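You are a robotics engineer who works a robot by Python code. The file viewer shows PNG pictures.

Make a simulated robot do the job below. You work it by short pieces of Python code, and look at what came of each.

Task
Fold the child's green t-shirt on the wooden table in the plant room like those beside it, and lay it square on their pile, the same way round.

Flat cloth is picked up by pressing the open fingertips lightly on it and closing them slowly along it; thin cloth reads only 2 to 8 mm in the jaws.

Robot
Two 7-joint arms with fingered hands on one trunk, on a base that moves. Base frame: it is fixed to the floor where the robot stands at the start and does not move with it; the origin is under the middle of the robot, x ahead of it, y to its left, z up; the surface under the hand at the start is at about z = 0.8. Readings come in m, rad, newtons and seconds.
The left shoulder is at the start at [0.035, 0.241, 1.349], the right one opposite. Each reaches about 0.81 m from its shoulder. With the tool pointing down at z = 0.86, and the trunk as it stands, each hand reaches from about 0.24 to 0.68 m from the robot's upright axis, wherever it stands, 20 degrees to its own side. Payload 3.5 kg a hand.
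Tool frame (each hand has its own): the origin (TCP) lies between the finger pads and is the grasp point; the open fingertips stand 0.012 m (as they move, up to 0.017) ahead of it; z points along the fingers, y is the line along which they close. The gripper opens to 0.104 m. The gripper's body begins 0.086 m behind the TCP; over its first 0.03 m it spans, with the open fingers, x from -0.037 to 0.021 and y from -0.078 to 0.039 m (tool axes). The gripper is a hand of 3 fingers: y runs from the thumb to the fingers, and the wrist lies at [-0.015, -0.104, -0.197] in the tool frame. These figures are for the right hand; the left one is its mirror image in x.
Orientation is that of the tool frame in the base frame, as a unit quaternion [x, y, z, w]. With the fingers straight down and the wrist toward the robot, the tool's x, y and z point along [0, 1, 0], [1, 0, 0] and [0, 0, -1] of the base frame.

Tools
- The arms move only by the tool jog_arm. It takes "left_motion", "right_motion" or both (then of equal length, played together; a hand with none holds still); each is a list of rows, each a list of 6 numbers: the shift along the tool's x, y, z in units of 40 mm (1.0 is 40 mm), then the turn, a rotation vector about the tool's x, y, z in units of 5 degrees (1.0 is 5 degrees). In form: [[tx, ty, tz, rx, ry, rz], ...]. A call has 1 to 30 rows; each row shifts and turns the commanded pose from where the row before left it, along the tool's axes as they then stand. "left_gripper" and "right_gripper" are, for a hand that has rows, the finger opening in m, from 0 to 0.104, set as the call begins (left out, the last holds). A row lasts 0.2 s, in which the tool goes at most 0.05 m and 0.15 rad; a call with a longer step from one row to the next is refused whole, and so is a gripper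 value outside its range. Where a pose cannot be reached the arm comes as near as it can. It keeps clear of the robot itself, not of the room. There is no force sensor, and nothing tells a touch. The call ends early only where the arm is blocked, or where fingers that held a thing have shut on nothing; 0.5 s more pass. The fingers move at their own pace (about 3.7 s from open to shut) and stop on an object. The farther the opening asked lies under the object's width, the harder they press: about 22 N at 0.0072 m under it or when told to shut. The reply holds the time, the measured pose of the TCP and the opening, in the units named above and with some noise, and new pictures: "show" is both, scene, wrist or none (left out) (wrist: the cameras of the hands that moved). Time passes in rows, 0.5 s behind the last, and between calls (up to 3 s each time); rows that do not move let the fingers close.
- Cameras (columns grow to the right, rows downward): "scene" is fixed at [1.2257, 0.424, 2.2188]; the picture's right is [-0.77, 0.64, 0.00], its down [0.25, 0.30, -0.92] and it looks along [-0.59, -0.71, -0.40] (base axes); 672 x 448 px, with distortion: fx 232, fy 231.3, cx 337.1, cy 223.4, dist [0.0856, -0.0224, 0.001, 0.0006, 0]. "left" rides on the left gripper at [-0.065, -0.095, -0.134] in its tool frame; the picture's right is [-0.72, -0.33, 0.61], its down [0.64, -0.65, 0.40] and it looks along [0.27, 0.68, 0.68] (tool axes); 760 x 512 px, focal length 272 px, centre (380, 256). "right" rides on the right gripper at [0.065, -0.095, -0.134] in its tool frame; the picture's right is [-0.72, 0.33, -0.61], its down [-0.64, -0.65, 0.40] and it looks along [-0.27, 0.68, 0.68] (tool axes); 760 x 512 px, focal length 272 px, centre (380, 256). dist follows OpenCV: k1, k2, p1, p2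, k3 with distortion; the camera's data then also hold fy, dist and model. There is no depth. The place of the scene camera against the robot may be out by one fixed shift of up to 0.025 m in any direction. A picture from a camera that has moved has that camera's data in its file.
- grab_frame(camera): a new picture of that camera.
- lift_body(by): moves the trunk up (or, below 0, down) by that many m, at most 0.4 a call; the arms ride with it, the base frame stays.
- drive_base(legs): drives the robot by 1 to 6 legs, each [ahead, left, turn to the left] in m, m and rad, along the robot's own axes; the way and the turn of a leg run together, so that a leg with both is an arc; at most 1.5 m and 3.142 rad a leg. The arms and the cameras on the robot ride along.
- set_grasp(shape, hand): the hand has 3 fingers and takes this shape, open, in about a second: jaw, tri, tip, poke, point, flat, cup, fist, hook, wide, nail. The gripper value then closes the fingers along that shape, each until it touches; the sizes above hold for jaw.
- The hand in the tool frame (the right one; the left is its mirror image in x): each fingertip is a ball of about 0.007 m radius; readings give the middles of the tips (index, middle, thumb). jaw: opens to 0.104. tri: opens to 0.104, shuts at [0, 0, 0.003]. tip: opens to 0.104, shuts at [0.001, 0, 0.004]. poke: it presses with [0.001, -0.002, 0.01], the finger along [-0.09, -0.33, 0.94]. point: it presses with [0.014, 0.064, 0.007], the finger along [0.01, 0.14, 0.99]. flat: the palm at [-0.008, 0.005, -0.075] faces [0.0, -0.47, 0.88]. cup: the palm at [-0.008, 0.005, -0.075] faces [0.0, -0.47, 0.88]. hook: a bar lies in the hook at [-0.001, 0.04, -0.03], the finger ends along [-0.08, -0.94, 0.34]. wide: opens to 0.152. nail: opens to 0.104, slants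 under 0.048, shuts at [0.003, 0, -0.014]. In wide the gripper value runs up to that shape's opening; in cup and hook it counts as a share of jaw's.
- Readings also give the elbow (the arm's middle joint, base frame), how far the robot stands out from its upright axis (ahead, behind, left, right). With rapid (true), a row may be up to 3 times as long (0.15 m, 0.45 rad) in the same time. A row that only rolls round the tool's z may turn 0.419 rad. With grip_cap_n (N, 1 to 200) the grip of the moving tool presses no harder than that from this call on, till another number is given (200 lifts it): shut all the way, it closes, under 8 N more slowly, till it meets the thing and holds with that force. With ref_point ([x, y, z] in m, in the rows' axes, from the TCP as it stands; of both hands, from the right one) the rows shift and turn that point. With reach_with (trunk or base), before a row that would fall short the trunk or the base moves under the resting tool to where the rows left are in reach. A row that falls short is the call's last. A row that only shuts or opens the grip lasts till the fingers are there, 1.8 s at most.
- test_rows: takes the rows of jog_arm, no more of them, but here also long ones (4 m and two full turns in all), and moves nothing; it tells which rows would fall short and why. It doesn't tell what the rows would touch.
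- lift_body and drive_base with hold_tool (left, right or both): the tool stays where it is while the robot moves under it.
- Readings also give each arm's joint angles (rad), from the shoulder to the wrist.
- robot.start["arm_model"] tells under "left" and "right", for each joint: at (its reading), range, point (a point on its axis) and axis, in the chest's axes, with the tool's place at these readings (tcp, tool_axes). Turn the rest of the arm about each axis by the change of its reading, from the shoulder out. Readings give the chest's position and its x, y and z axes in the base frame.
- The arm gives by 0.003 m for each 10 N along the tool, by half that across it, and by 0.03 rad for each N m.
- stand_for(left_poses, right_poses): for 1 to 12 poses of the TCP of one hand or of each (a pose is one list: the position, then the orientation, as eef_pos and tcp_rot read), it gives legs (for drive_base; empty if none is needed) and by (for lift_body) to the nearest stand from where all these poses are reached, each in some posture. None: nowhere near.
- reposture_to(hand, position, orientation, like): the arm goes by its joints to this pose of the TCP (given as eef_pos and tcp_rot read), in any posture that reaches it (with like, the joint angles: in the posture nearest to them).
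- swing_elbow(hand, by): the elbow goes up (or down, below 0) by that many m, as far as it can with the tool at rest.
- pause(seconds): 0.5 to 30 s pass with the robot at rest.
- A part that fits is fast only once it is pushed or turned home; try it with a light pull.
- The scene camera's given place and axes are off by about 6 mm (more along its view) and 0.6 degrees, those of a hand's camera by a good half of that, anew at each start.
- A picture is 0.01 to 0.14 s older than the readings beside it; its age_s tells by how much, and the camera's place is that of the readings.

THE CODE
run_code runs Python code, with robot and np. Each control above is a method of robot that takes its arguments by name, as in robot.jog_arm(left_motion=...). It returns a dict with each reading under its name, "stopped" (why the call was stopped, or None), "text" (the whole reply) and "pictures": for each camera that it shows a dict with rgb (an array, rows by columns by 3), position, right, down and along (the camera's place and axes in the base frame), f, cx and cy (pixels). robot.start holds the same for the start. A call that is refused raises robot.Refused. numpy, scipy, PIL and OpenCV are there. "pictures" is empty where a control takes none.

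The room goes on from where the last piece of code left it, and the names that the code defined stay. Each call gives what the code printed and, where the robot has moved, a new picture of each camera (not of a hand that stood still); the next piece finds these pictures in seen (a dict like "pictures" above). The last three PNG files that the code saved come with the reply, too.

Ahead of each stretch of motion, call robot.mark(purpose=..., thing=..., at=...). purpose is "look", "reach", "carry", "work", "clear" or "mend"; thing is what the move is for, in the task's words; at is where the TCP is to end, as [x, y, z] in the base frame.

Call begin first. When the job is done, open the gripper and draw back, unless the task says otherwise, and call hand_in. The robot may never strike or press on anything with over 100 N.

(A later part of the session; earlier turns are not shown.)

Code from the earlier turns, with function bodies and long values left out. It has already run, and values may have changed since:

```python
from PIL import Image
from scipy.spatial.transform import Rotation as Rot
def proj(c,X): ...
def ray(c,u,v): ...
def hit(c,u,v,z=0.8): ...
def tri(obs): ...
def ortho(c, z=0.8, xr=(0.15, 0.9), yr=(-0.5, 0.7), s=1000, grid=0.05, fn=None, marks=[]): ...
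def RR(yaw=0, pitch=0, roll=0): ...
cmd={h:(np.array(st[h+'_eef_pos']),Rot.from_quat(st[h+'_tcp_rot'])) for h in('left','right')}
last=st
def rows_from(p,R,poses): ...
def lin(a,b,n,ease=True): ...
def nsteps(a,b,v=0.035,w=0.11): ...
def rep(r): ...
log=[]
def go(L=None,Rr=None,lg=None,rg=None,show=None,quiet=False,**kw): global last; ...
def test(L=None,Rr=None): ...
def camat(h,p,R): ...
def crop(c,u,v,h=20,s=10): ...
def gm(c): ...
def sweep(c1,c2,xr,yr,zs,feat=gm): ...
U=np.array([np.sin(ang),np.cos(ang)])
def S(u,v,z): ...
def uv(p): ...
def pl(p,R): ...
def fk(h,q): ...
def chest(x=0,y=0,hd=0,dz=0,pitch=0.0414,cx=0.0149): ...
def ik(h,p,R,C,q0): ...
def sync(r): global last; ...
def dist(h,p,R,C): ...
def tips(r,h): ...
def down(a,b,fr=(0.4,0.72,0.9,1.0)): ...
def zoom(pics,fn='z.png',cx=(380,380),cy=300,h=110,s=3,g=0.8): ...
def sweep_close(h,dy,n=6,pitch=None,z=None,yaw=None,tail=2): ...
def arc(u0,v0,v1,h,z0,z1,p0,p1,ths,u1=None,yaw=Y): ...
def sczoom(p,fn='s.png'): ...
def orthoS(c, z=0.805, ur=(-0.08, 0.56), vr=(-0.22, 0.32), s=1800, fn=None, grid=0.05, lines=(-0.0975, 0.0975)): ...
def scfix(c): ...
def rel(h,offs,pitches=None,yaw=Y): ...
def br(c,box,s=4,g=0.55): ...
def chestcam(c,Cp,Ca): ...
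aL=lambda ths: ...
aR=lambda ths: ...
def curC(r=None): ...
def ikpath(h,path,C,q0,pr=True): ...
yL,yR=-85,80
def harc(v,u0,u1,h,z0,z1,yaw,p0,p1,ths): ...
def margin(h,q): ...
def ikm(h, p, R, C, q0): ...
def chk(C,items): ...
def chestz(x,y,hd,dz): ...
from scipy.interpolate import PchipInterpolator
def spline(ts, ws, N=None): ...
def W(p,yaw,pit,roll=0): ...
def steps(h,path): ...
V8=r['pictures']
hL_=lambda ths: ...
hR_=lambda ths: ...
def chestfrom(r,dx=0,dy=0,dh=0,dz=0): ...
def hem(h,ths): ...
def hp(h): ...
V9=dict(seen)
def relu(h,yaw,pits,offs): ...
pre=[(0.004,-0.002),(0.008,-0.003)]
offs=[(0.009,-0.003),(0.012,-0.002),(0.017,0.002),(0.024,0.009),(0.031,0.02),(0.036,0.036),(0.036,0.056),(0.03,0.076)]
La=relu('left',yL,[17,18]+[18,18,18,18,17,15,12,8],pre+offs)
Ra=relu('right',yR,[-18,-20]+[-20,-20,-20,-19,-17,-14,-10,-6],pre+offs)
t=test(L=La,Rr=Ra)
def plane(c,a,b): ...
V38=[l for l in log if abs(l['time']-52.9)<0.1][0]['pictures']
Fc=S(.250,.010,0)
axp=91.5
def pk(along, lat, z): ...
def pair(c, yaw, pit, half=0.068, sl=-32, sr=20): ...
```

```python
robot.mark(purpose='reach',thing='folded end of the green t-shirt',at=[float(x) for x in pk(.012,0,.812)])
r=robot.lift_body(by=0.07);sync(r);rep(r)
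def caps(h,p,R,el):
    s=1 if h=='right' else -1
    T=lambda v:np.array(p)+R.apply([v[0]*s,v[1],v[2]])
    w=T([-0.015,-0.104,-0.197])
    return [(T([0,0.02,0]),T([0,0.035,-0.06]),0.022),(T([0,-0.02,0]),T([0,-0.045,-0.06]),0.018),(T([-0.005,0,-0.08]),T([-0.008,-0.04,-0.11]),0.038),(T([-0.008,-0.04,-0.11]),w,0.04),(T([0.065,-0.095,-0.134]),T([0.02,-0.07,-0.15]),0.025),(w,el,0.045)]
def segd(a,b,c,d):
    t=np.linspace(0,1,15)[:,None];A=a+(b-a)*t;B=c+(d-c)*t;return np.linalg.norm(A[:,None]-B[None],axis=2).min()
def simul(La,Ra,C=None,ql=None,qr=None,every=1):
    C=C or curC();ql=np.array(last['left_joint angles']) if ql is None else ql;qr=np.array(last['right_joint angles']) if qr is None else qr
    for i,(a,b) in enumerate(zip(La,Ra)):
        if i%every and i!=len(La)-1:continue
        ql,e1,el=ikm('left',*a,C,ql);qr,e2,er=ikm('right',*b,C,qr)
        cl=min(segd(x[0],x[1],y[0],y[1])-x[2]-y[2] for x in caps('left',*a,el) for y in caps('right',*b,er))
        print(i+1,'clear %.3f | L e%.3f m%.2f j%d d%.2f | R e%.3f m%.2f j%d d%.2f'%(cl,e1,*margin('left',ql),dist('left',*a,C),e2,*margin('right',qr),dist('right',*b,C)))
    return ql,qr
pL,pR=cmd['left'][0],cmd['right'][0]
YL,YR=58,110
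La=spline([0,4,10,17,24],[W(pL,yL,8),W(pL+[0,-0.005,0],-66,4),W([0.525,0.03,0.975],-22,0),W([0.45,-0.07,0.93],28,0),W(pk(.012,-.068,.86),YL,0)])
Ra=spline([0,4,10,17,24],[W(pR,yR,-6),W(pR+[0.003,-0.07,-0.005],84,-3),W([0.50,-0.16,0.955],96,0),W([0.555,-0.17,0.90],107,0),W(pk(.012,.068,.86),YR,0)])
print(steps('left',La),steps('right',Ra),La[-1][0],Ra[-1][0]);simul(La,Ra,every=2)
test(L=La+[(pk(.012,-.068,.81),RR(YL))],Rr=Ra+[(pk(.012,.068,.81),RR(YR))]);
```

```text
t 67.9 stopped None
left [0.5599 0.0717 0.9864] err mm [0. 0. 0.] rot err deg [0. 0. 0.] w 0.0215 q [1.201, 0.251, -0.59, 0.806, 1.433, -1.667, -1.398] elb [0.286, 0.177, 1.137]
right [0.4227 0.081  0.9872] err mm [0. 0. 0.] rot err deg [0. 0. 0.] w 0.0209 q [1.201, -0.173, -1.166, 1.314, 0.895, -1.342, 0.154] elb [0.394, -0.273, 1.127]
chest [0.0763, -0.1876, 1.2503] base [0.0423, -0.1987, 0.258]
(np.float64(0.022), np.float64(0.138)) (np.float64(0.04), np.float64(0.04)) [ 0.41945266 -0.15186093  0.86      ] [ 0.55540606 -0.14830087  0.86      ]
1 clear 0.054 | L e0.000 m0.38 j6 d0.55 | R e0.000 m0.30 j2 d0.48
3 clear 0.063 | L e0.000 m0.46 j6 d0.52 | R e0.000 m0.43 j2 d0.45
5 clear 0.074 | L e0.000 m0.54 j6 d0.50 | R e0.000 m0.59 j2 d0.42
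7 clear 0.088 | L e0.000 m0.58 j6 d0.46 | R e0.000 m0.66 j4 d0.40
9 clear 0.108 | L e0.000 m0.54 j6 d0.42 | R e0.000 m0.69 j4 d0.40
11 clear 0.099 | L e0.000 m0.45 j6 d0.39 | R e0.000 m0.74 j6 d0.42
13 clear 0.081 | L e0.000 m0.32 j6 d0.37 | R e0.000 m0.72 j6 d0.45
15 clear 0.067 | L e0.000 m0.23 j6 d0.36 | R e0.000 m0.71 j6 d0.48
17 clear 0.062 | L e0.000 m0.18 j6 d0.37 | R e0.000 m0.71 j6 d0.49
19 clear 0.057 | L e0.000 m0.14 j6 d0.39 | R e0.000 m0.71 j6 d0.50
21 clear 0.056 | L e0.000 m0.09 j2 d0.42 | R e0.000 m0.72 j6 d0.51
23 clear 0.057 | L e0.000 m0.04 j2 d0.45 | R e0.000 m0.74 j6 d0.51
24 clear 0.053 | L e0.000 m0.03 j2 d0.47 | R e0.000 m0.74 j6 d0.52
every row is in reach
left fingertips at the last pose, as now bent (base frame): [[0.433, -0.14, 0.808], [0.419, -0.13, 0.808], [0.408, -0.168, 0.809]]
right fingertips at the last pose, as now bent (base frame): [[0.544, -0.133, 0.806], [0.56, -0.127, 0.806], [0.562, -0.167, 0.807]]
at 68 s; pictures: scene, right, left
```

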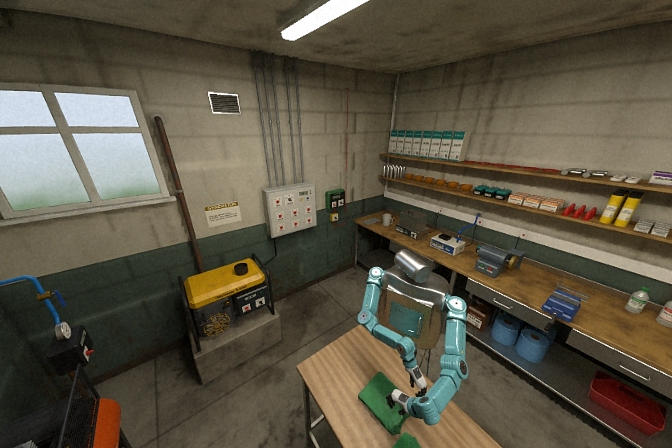

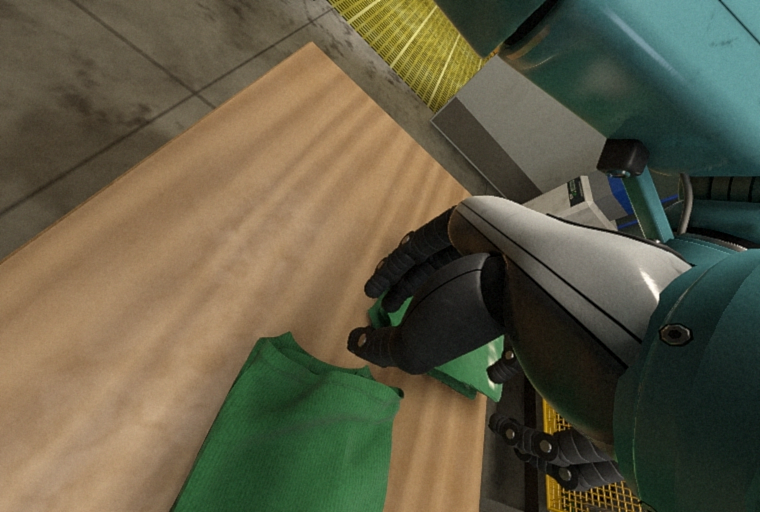

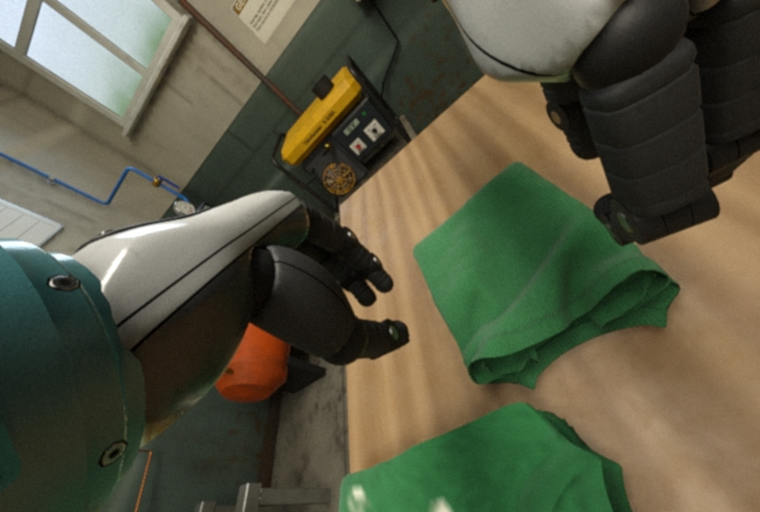

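```python
V11=dict(seen)
ortho(V11['left'],z=0.82,xr=(0.33,0.63),yr=(-0.22,0.14),s=2500,grid=0.02,fn='c.png')
YL,YR=53,110
La=spline([0,4,10,17,24],[W(pL,yL,8),W(pL+[0,-0.005,0],-66,4),W([0.525,0.03,0.975],-23,0),W([0.45,-0.07,0.93],25,0),W(pk(.012,-.068,.86),YL,0)])
r=go(L=La,Rr=Ra,lg=0.04,rg=0.04,show='both')
V12=r['pictures']
ortho(V12['left'],z=0.812,xr=(0.34,0.64),yr=(-0.24,0.12),s=2500,grid=0.02,fn='a.png',marks=np.r_[tips(r,'left'),tips(r,'right')])
ortho(V12['right'],z=0.812,xr=(0.34,0.64),yr=(-0.24,0.12),s=2500,grid=0.02,fn='b.png',marks=np.r_[tips(r,'left'),tips(r,'right')]);
```

```text
t 74.0 stopped None
left [ 0.4184 -0.1518  0.8619] err mm [-1.1  0.1  1.9] rot err deg [ 0.2  0.2 -0.2] w 0.038 q [1.061, -0.126, -1.649, 1.546, 0.489, -2.011, 2.257] elb [0.285, 0.047, 1.077]
right [ 0.5556 -0.1479  0.8601] err mm [0.2 0.4 0.1] rot err deg [ 0.4 -0.1 -0.3] w 0.0365 q [1.047, 0.396, -1.105, 1.155, 1.564, -1.189, -1.152] elb [0.414, -0.444, 1.091]
chest [0.076, -0.1879, 1.2496] base [0.0422, -0.1987, 0.258]
at 74 s; pictures: scene, right, left, c.png, a.png, b.png
```

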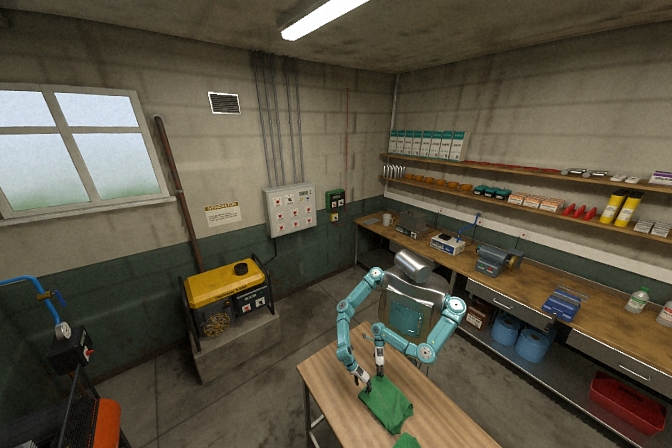

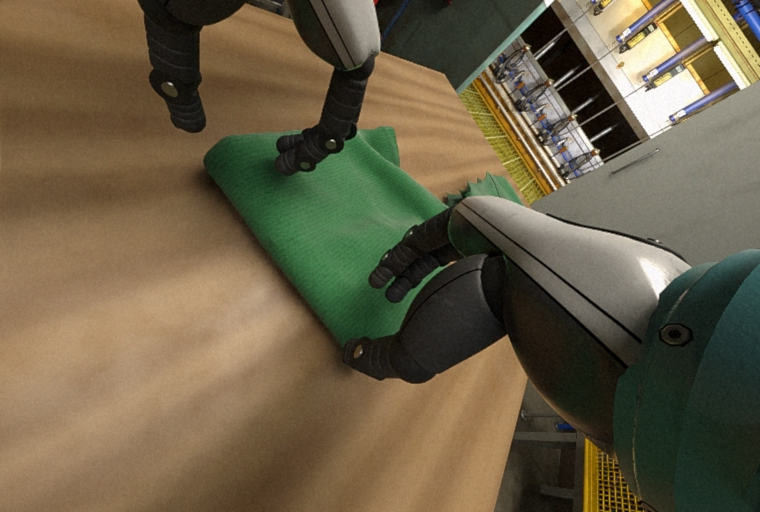

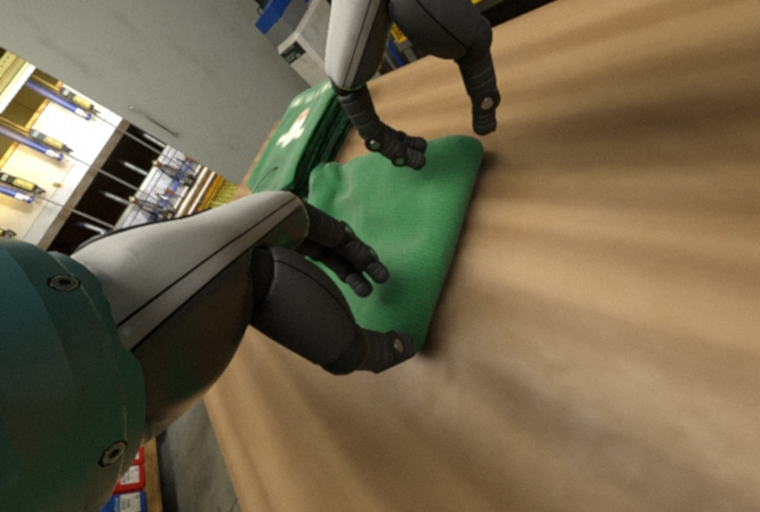

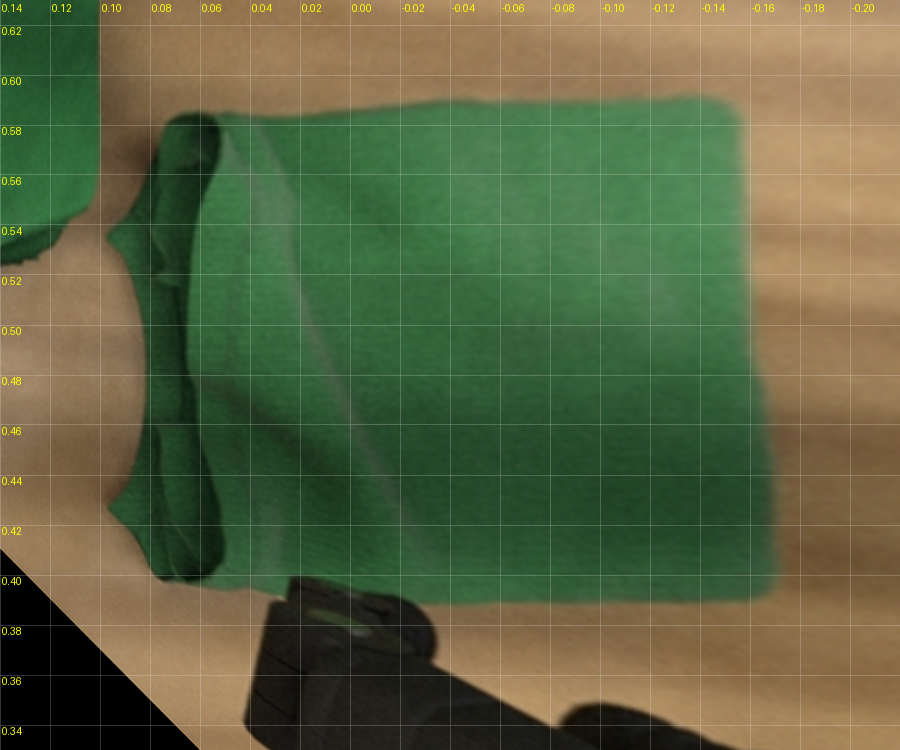

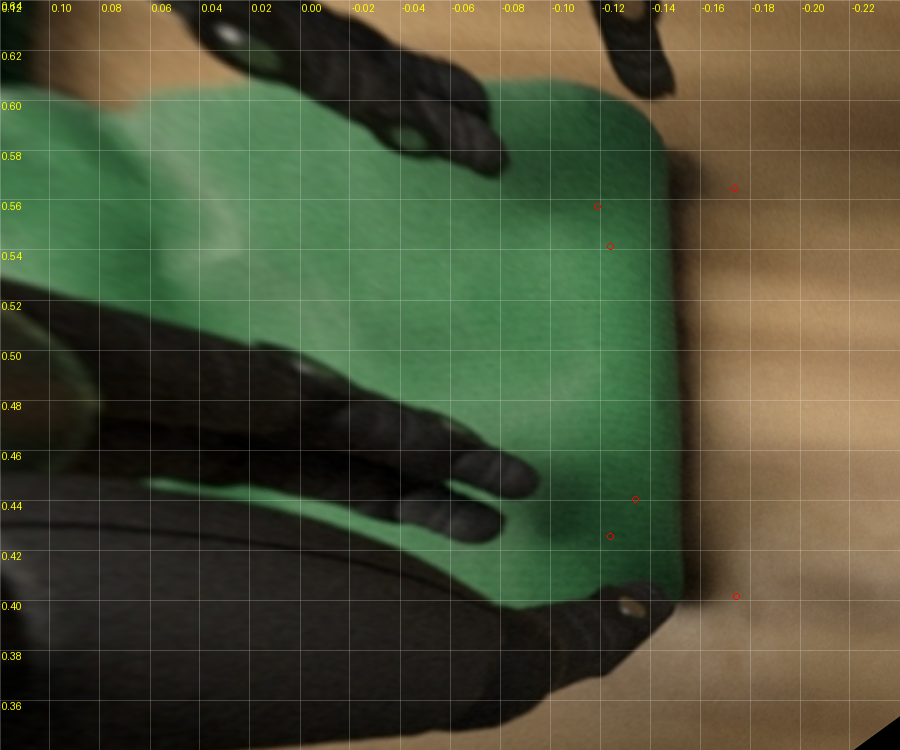

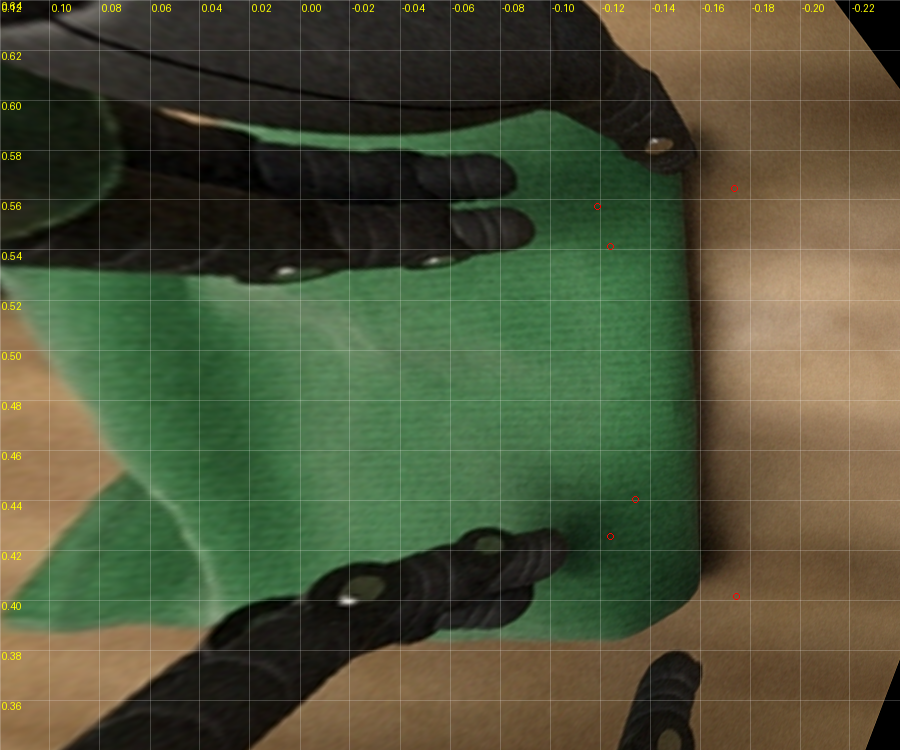

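```python
gL=(np.array([0.4225,-0.1475,0.8115]),RR(YL,7));gR=(np.array([0.560,-0.1425,0.8115]),RR(YR,7))
fr=(0.25,0.5,0.72,0.88,1.0)
r=go(L=down(cmd['left'],gL,fr),Rr=down(cmd['right'],gR,fr),show='wrist')
print(tips(r,'left').round(4),tips(r,'right').round(4));zoom(r['pictures'],fn='a.png',g=0.7)
r=go(L=sweep_close('left',0.012,n=6),Rr=sweep_close('right',0.012,n=6),lg=0,rg=0,show='wrist')
print(r['left_fingertips'],r['right_fingertips']);zoom(r['pictures'],g=0.7)
```

```text
t 75.5 stopped None
left [ 0.4217 -0.1479  0.8157] err mm [-0.8 -0.4  4.2] rot err deg [ 0.  -0.3 -0.2] w 0.0386 q [0.922, -0.175, -1.7, 1.374, 0.25, -1.965, 2.217] elb [0.26, 0.025, 1.047]
right [ 0.5603 -0.1414  0.8155] err mm [0.3 1.1 4. ] rot err deg [ 0.4 -0.5  0. ] w 0.0374 q [0.976, 0.305, -1.033, 0.894, 1.67, -1.152, -1.443] elb [0.402, -0.421, 1.072]
chest [0.075, -0.1882, 1.25] base [0.0422, -0.1987, 0.258]
[[ 0.4438 -0.13    0.8152]
 [ 0.4289 -0.1201  0.8152]
 [ 0.4051 -0.1701  0.8094]] [[ 0.546  -0.1174  0.8147]
 [ 0.5618 -0.1121  0.8158]
 [ 0.57   -0.1676  0.8094]]
t 77.7 stopped None
left [ 0.4301 -0.1374  0.8163] err mm [0.4 0.5 4.8] rot err deg [ 0.2 -0.4 -0.2] w 0.0052 q [0.894, -0.148, -1.646, 1.377, 0.183, -1.958, 2.155] elb [0.255, 0.032, 1.042]
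right [ 0.5563 -0.1285  0.8165] err mm [0.4 2.7 5. ] rot err deg [ 0.6 -0.2 -0.1] w 0.0032 q [0.979, 0.278, -1.037, 0.881, 1.665, -1.143, -1.429] elb [0.402, -0.413, 1.072]
chest [0.075, -0.1879, 1.2504] base [0.0423, -0.1987, 0.258]
[[-0.0053, 0.0128, 0.0046], [0.0106, 0.0127, 0.0037], [0.0008, -0.0064, 0.0028]] [[0.013, 0.0064, 0.0033], [-0.0105, 0.0102, 0.003], [0.0034, -0.0094, 0.0032]]
at 78 s; pictures: scene, right, left, a.png, z.png
```

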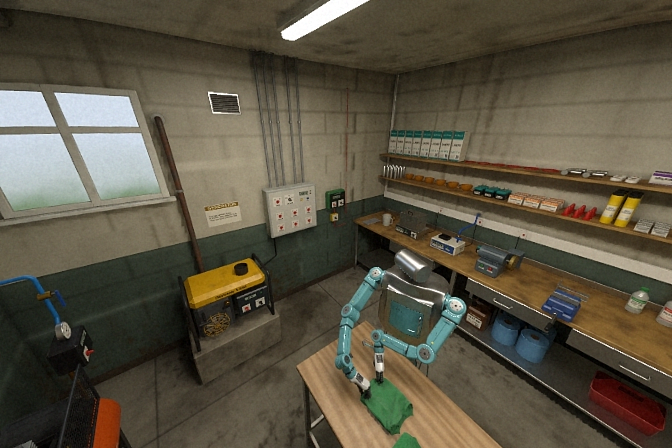

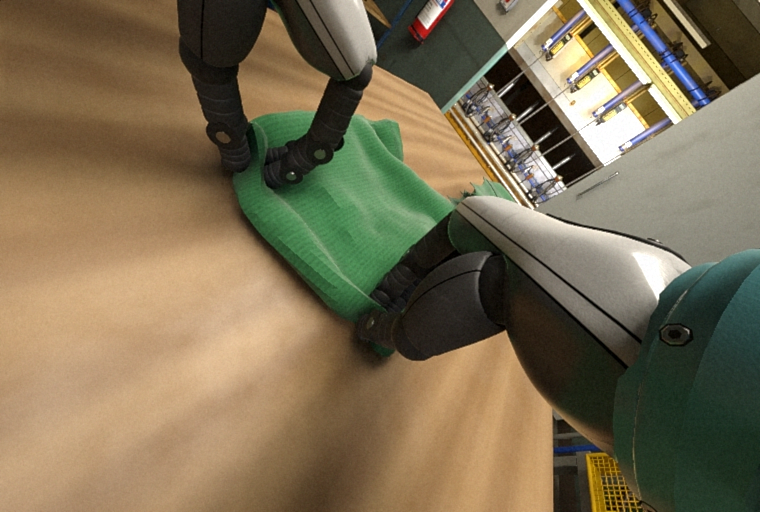

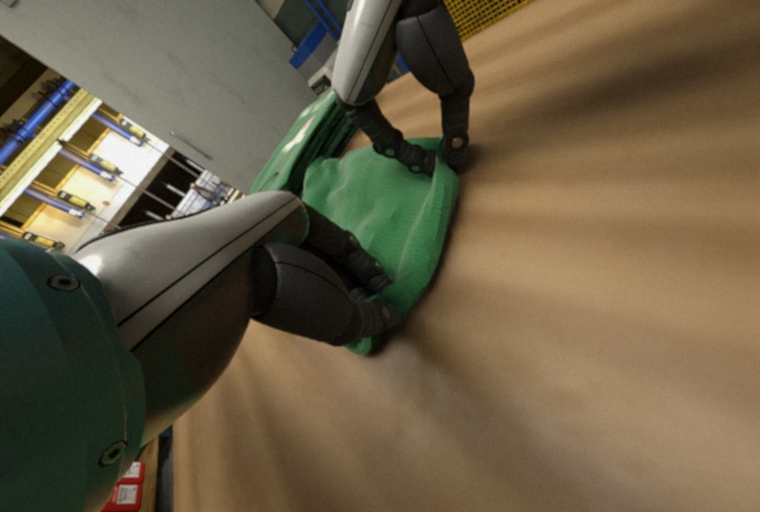

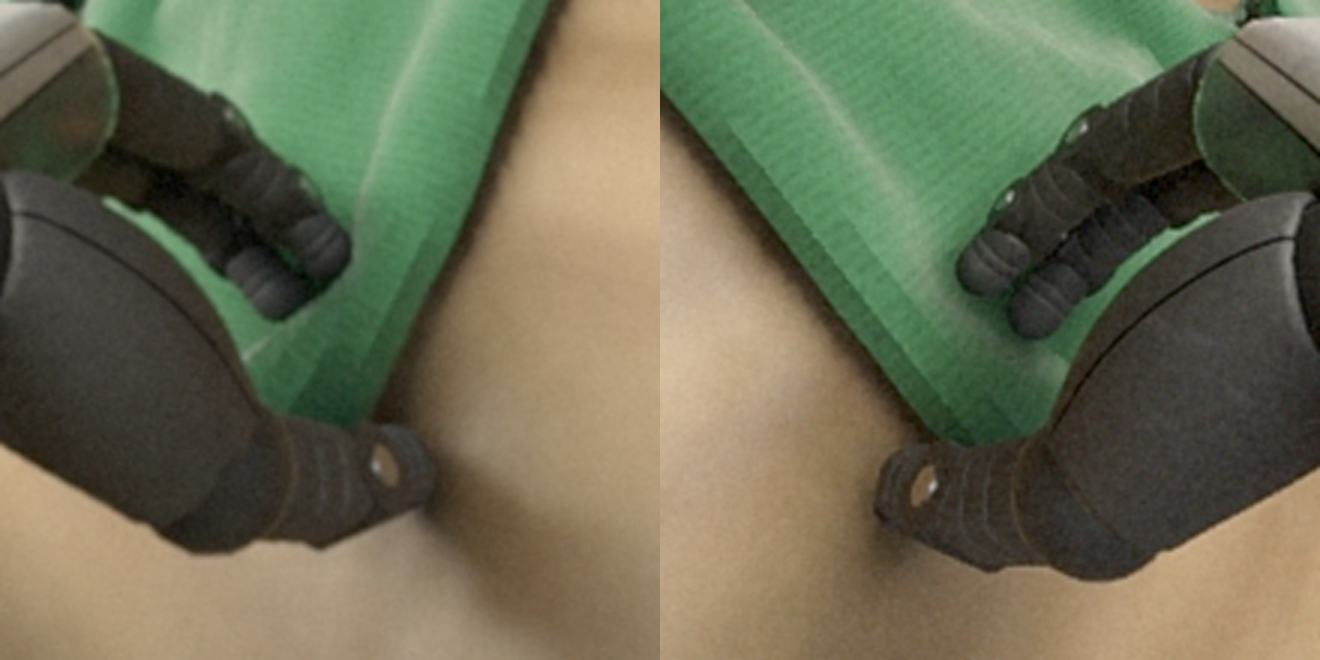

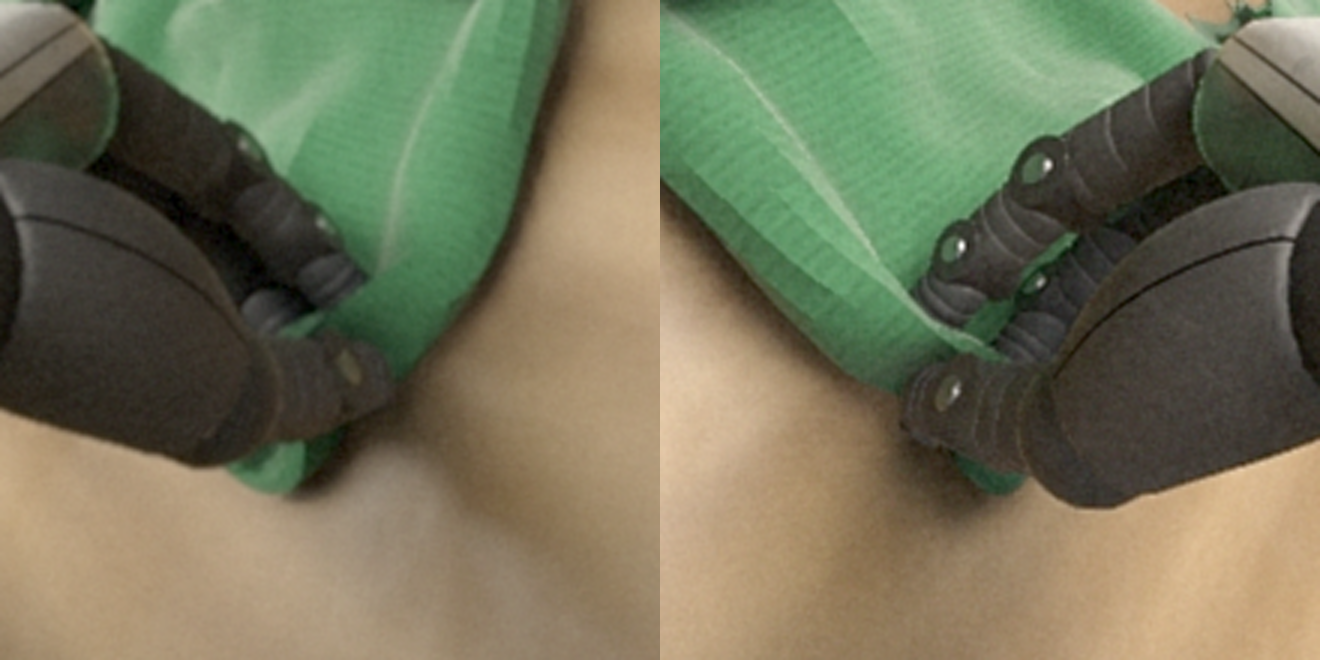

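```python
G0={h:cmd[h] for h in cmd};Gc=(G0['left'][0]+G0['right'][0])/2;Gc[2]=0.8115
dl=G0['left'][0]-G0['right'][0];gy=np.degrees(np.arctan2(dl[1],dl[0]))%360-90;print(Gc,gy,np.linalg.norm(dl))
Rg=Rot.from_euler('z',gy,degrees=True)
REL={h:(Rg.inv().apply(G0[h][0]-Gc),Rg.inv()*G0[h][1]) for h in G0}
def both(w):
    c=np.array(w[:3]);Rb=Rot.from_euler('z',w[3],degrees=True)*Rot.from_euler('y',-w[4],degrees=True)
    return [(c+Rb.apply(REL[h][0]),Rb*REL[h][1]) for h in('left','right')]
def bpath(ts,ws):
    f=PchipInterpolator(ts,np.array(ws,float));o=[both(f(t)) for t in range(1,int(ts[-1])+1)]
    return [a for a,b in o],[b for a,b in o]
w0=[*Gc,gy,0]
wl=[w0,[Gc[0],Gc[1]+0.002,0.825,gy-1,0],[0.497,-0.115,0.90,gy-10,8],[0.503,-0.085,0.99,gy-28,14],[0.503,-0.07,1.06,gy-52,14],[0.50,-0.077,1.085,16,10]]
tl=[0,2,6,11,16,21]
La,Ra=bpath(tl,wl);print(steps('left',La),steps('right',Ra));simul(La,Ra,every=2);test(L=La,Rr=Ra);
```

```text
[ 0.49280877 -0.13457003  0.8115    ] 93.03631223371005 0.12635135441232068
(np.float64(0.023), np.float64(0.091)) (np.float64(0.022), np.float64(0.091))
1 clear 0.057 | L e0.000 m0.17 j6 d0.48 | R e0.000 m0.69 j2 d0.55
3 clear 0.057 | L e0.000 m0.17 j2 d0.47 | R e0.000 m0.74 j2 d0.54
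5 clear 0.057 | L e0.000 m0.16 j2 d0.44 | R e0.000 m0.83 j2 d0.51
7 clear 0.057 | L e0.000 m0.18 j2 d0.42 | R e0.000 m0.90 j2 d0.48
9 clear 0.057 | L e0.000 m0.24 j2 d0.38 | R e0.000 m0.96 j2 d0.46
11 clear 0.057 | L e0.000 m0.33 j6 d0.35 | R e0.000 m0.80 j4 d0.42
13 clear 0.057 | L e0.000 m0.30 j4 d0.31 | R e0.000 m0.64 j4 d0.39
15 clear 0.057 | L e0.000 m0.21 j4 d0.29 | R e0.000 m0.49 j4 d0.36
17 clear 0.057 | L e0.000 m0.18 j4 d0.28 | R e0.000 m0.38 j4 d0.33
19 clear 0.057 | L e0.000 m0.21 j4 d0.29 | R e0.000 m0.30 j4 d0.31
21 clear 0.057 | L e0.000 m0.29 j4 d0.31 | R e0.000 m0.25 j4 d0.30
every row is in reach
left fingertips at the last pose, as now bent (base frame): [[0.492, -0.027, 1.086], [0.5, -0.01, 1.088], [0.478, -0.013, 1.083]]
right fingertips at the last pose, as now bent (base frame): [[0.524, -0.133, 1.084], [0.53, -0.143, 1.085], [0.511, -0.144, 1.08]]
at 78 s; pictures: scene
```

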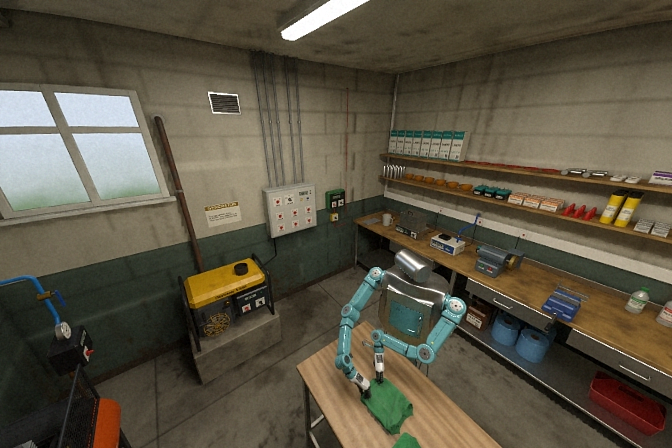

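```python
robot.mark(purpose='carry',thing='folded green t-shirt to the pile',at=[0.745,0.21,0.875])
r=go(L=La[:7],Rr=Ra[:7],show='both');sczoom(r['pictures'])
```

```text
t 80.3 stopped None
left [ 0.4354 -0.0976  0.9199] err mm [-0.7  0.8  1.3] rot err deg [ 0.1 -0.  -0.2] w 0.0049 q [1.433, -0.093, -1.93, 1.768, 0.702, -2.012, 2.286] elb [0.326, 0.07, 1.169]
right [ 0.5602 -0.1204  0.9196] err mm [-0.4 -0.2  1. ] rot err deg [ 0.1 -0.3 -0.1] w 0.0012 q [0.958, 0.515, -0.979, 1.395, 1.642, -0.963, -0.993] elb [0.4, -0.484, 1.082]
chest [0.0761, -0.188, 1.2498] base [0.0422, -0.1987, 0.258]
at 80 s; pictures: scene, right, left, s.png
```

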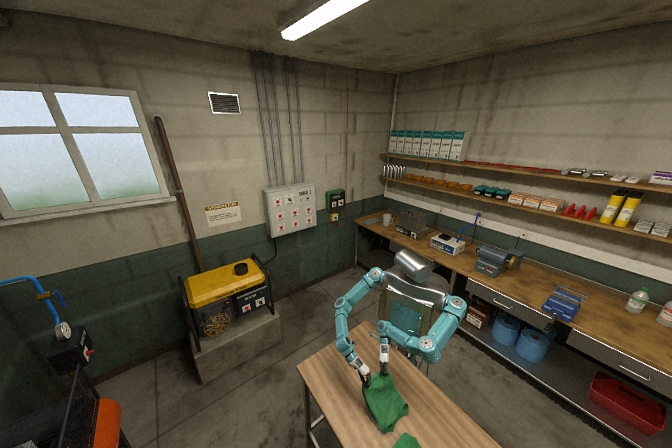

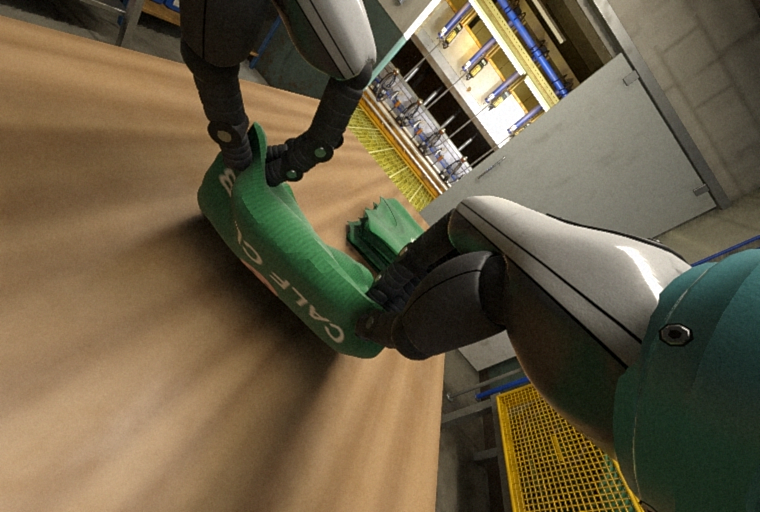

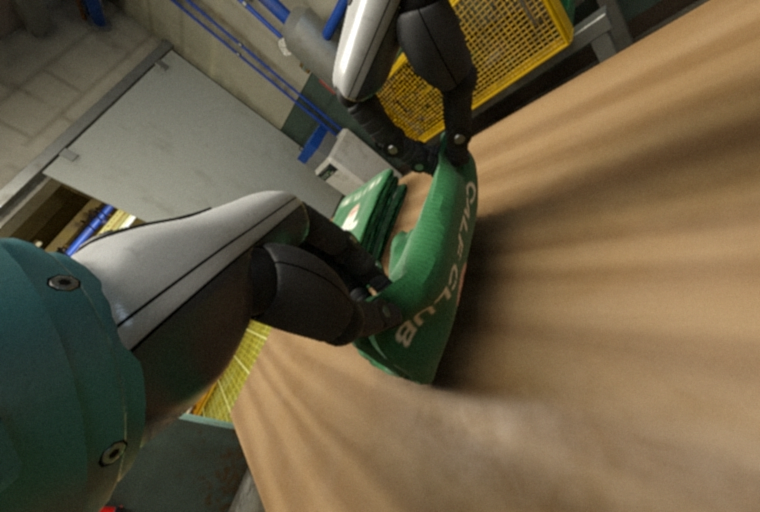

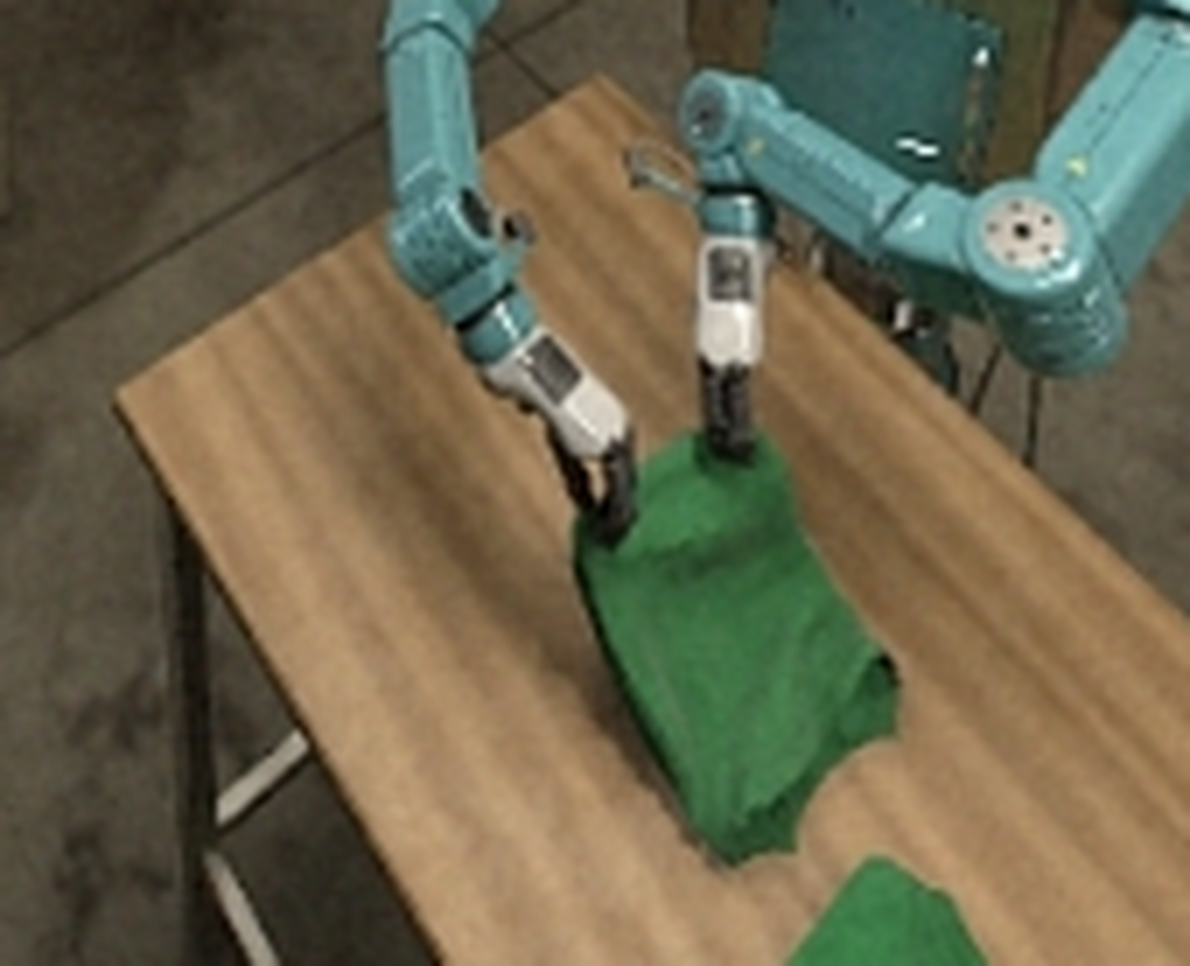

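```python
r=go(L=La[7:],Rr=Ra[7:],show='both');sczoom(r['pictures']);print(r['left_fingertips'],r['right_fingertips'])
```

```text
t 83.8 stopped None
left [ 0.4826 -0.0164  1.0872] err mm [ 0.  -0.1  2.2] rot err deg [-0.1  0.2  0.1] w 0.0046 q [2.046, 0.707, -1.972, 2.227, 0.785, -0.841, 1.211] elb [0.216, 0.279, 1.328]
right [ 0.5169 -0.1393  1.0857] err mm [-0.5 -1.6  0.7] rot err deg [ 0.3 -0.3 -0. ] w 0.0006 q [1.03, 0.459, -0.911, 2.274, 0.408, -1.695, 0.857] elb [0.413, -0.466, 1.094]
chest [0.0762, -0.1879, 1.2487] base [0.0422, -0.1987, 0.258]
[[-0.0056, 0.0137, 0.0035], [0.0122, 0.0108, 0.0046], [-0.0054, -0.0052, 0.0026]] [[0.0045, 0.0067, 0.0049], [-0.0118, 0.0078, 0.0036], [-0.0016, -0.0093, 0.0028]]
at 85 s; pictures: scene, right, left, s.png
```

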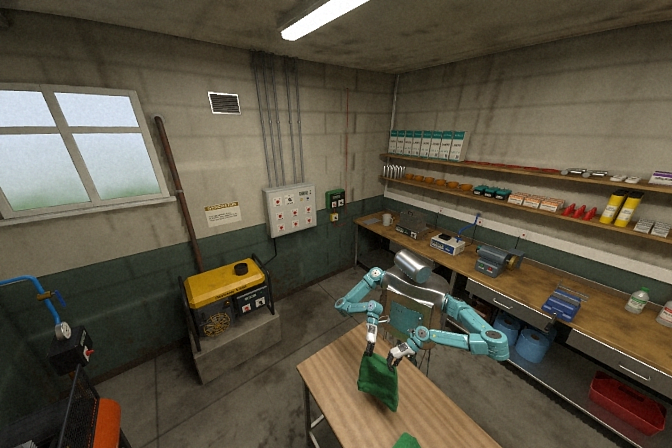

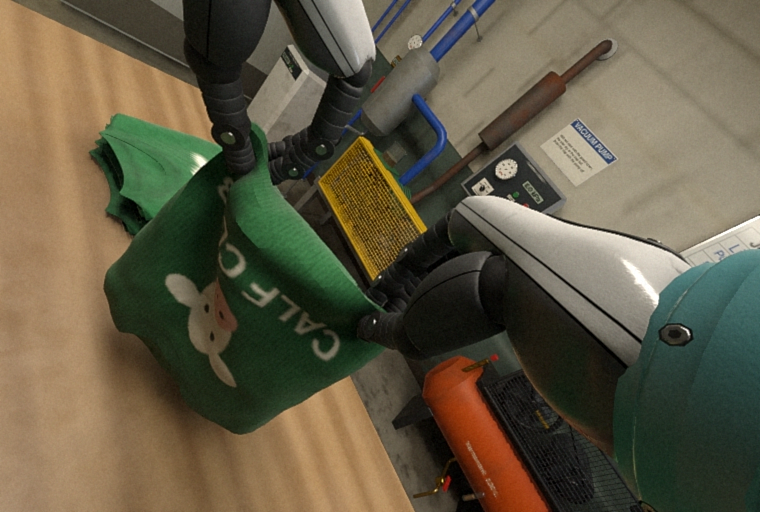

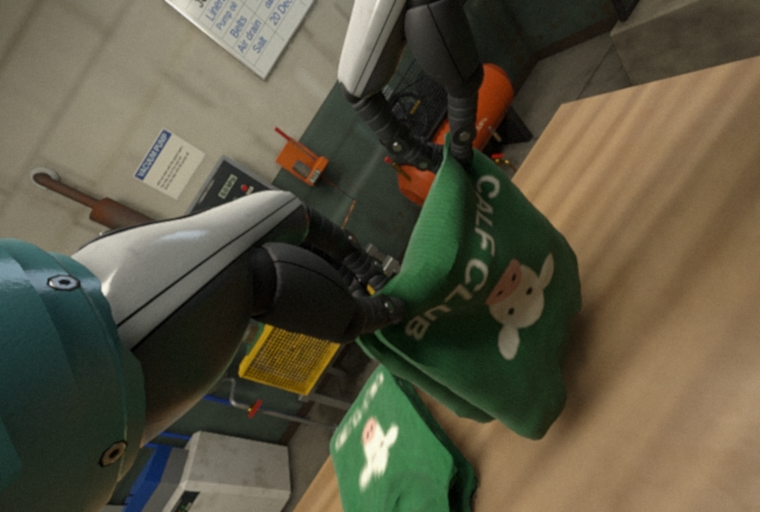

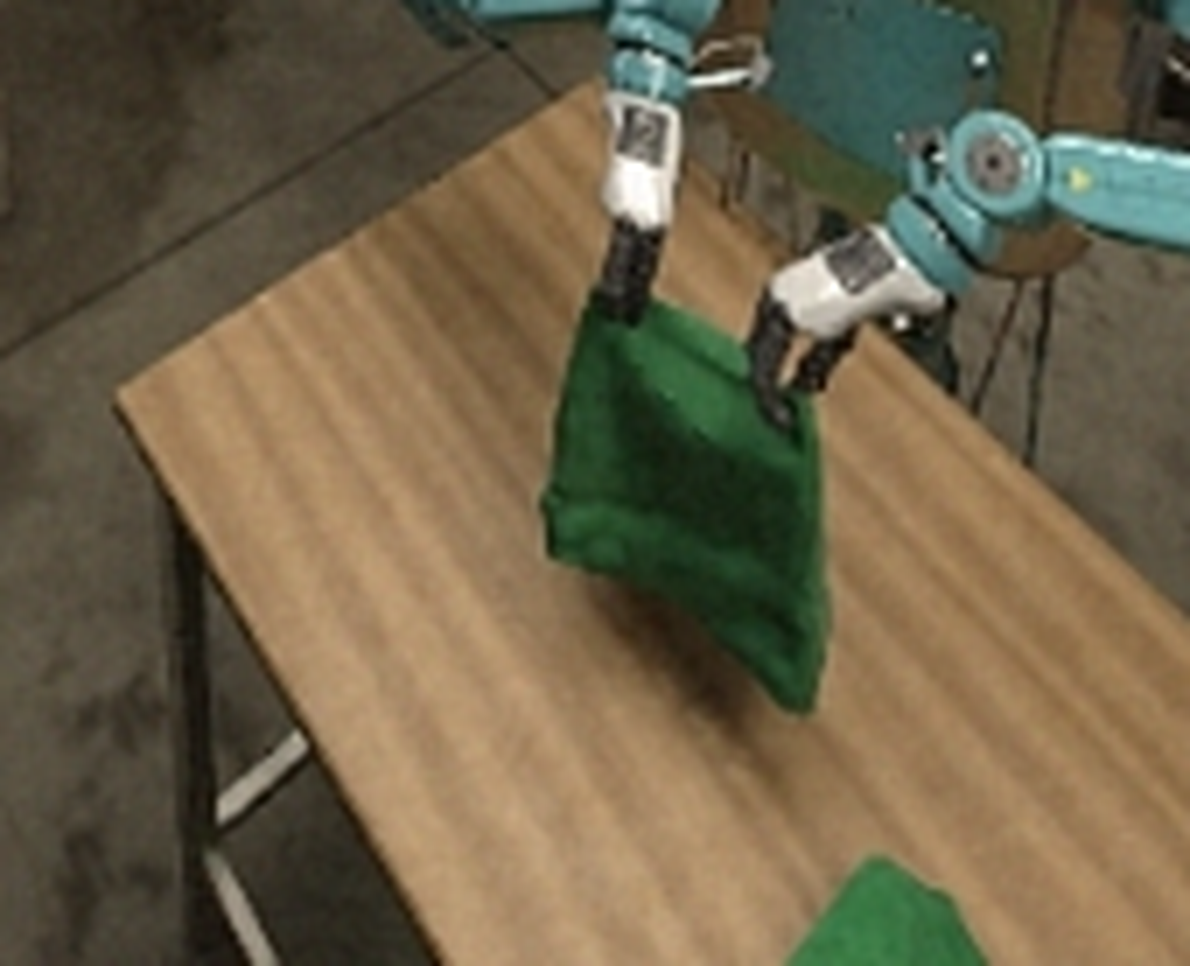

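```python
V13=dict(seen)
Image.fromarray(br(V13['left'],(340,120,620,460),3,0.6)).save('a.png')
Image.fromarray(br(V13['right'],(80,110,400,450),3,0.6)).save('b.png')
Image.fromarray(br(V13['scene'],(345,335,415,420),12,0.6)).save('s.png')
sc=scfix(V13['scene'])
print('left low corner',tri([(V13['left'],540,438),(V13['right'],108,275)]))
print('right low corner',tri([(V13['left'],580,300),(V13['right'],240,433)]))
print('nose',tri([(V13['left'],505,282),(V13['right'],226,309)]))
print('ear L',tri([(V13['left'],507,360),(V13['right'],167,275)]))
print('ear R',tri([(V13['left'],552,255),(V13['right'],235,387)]))
```

```text
left low corner (array([0.47053369, 0.02198208, 0.87234449]), [array([-1.1, -0.5]), array([-1.2,  0.5])])
right low corner (array([ 0.63649666, -0.18283301,  0.63123963]), [array([-6.4, -2.4]), array([-6.4,  4.6])])
nose (array([ 0.49079788, -0.08129182,  0.99255006]), [array([3.1, 0.8]), array([ 3. , -2.1])])
ear L (array([ 0.48181157, -0.02627454,  0.95242117]), [array([2.5, 0.9]), array([ 2.6, -1.4])])
ear R (array([ 0.49931079, -0.13189312,  0.94710422]), [array([1.7, 0.3]), array([ 1.6, -1.4])])
at 85 s; pictures: a.png, b.png, s.png
```

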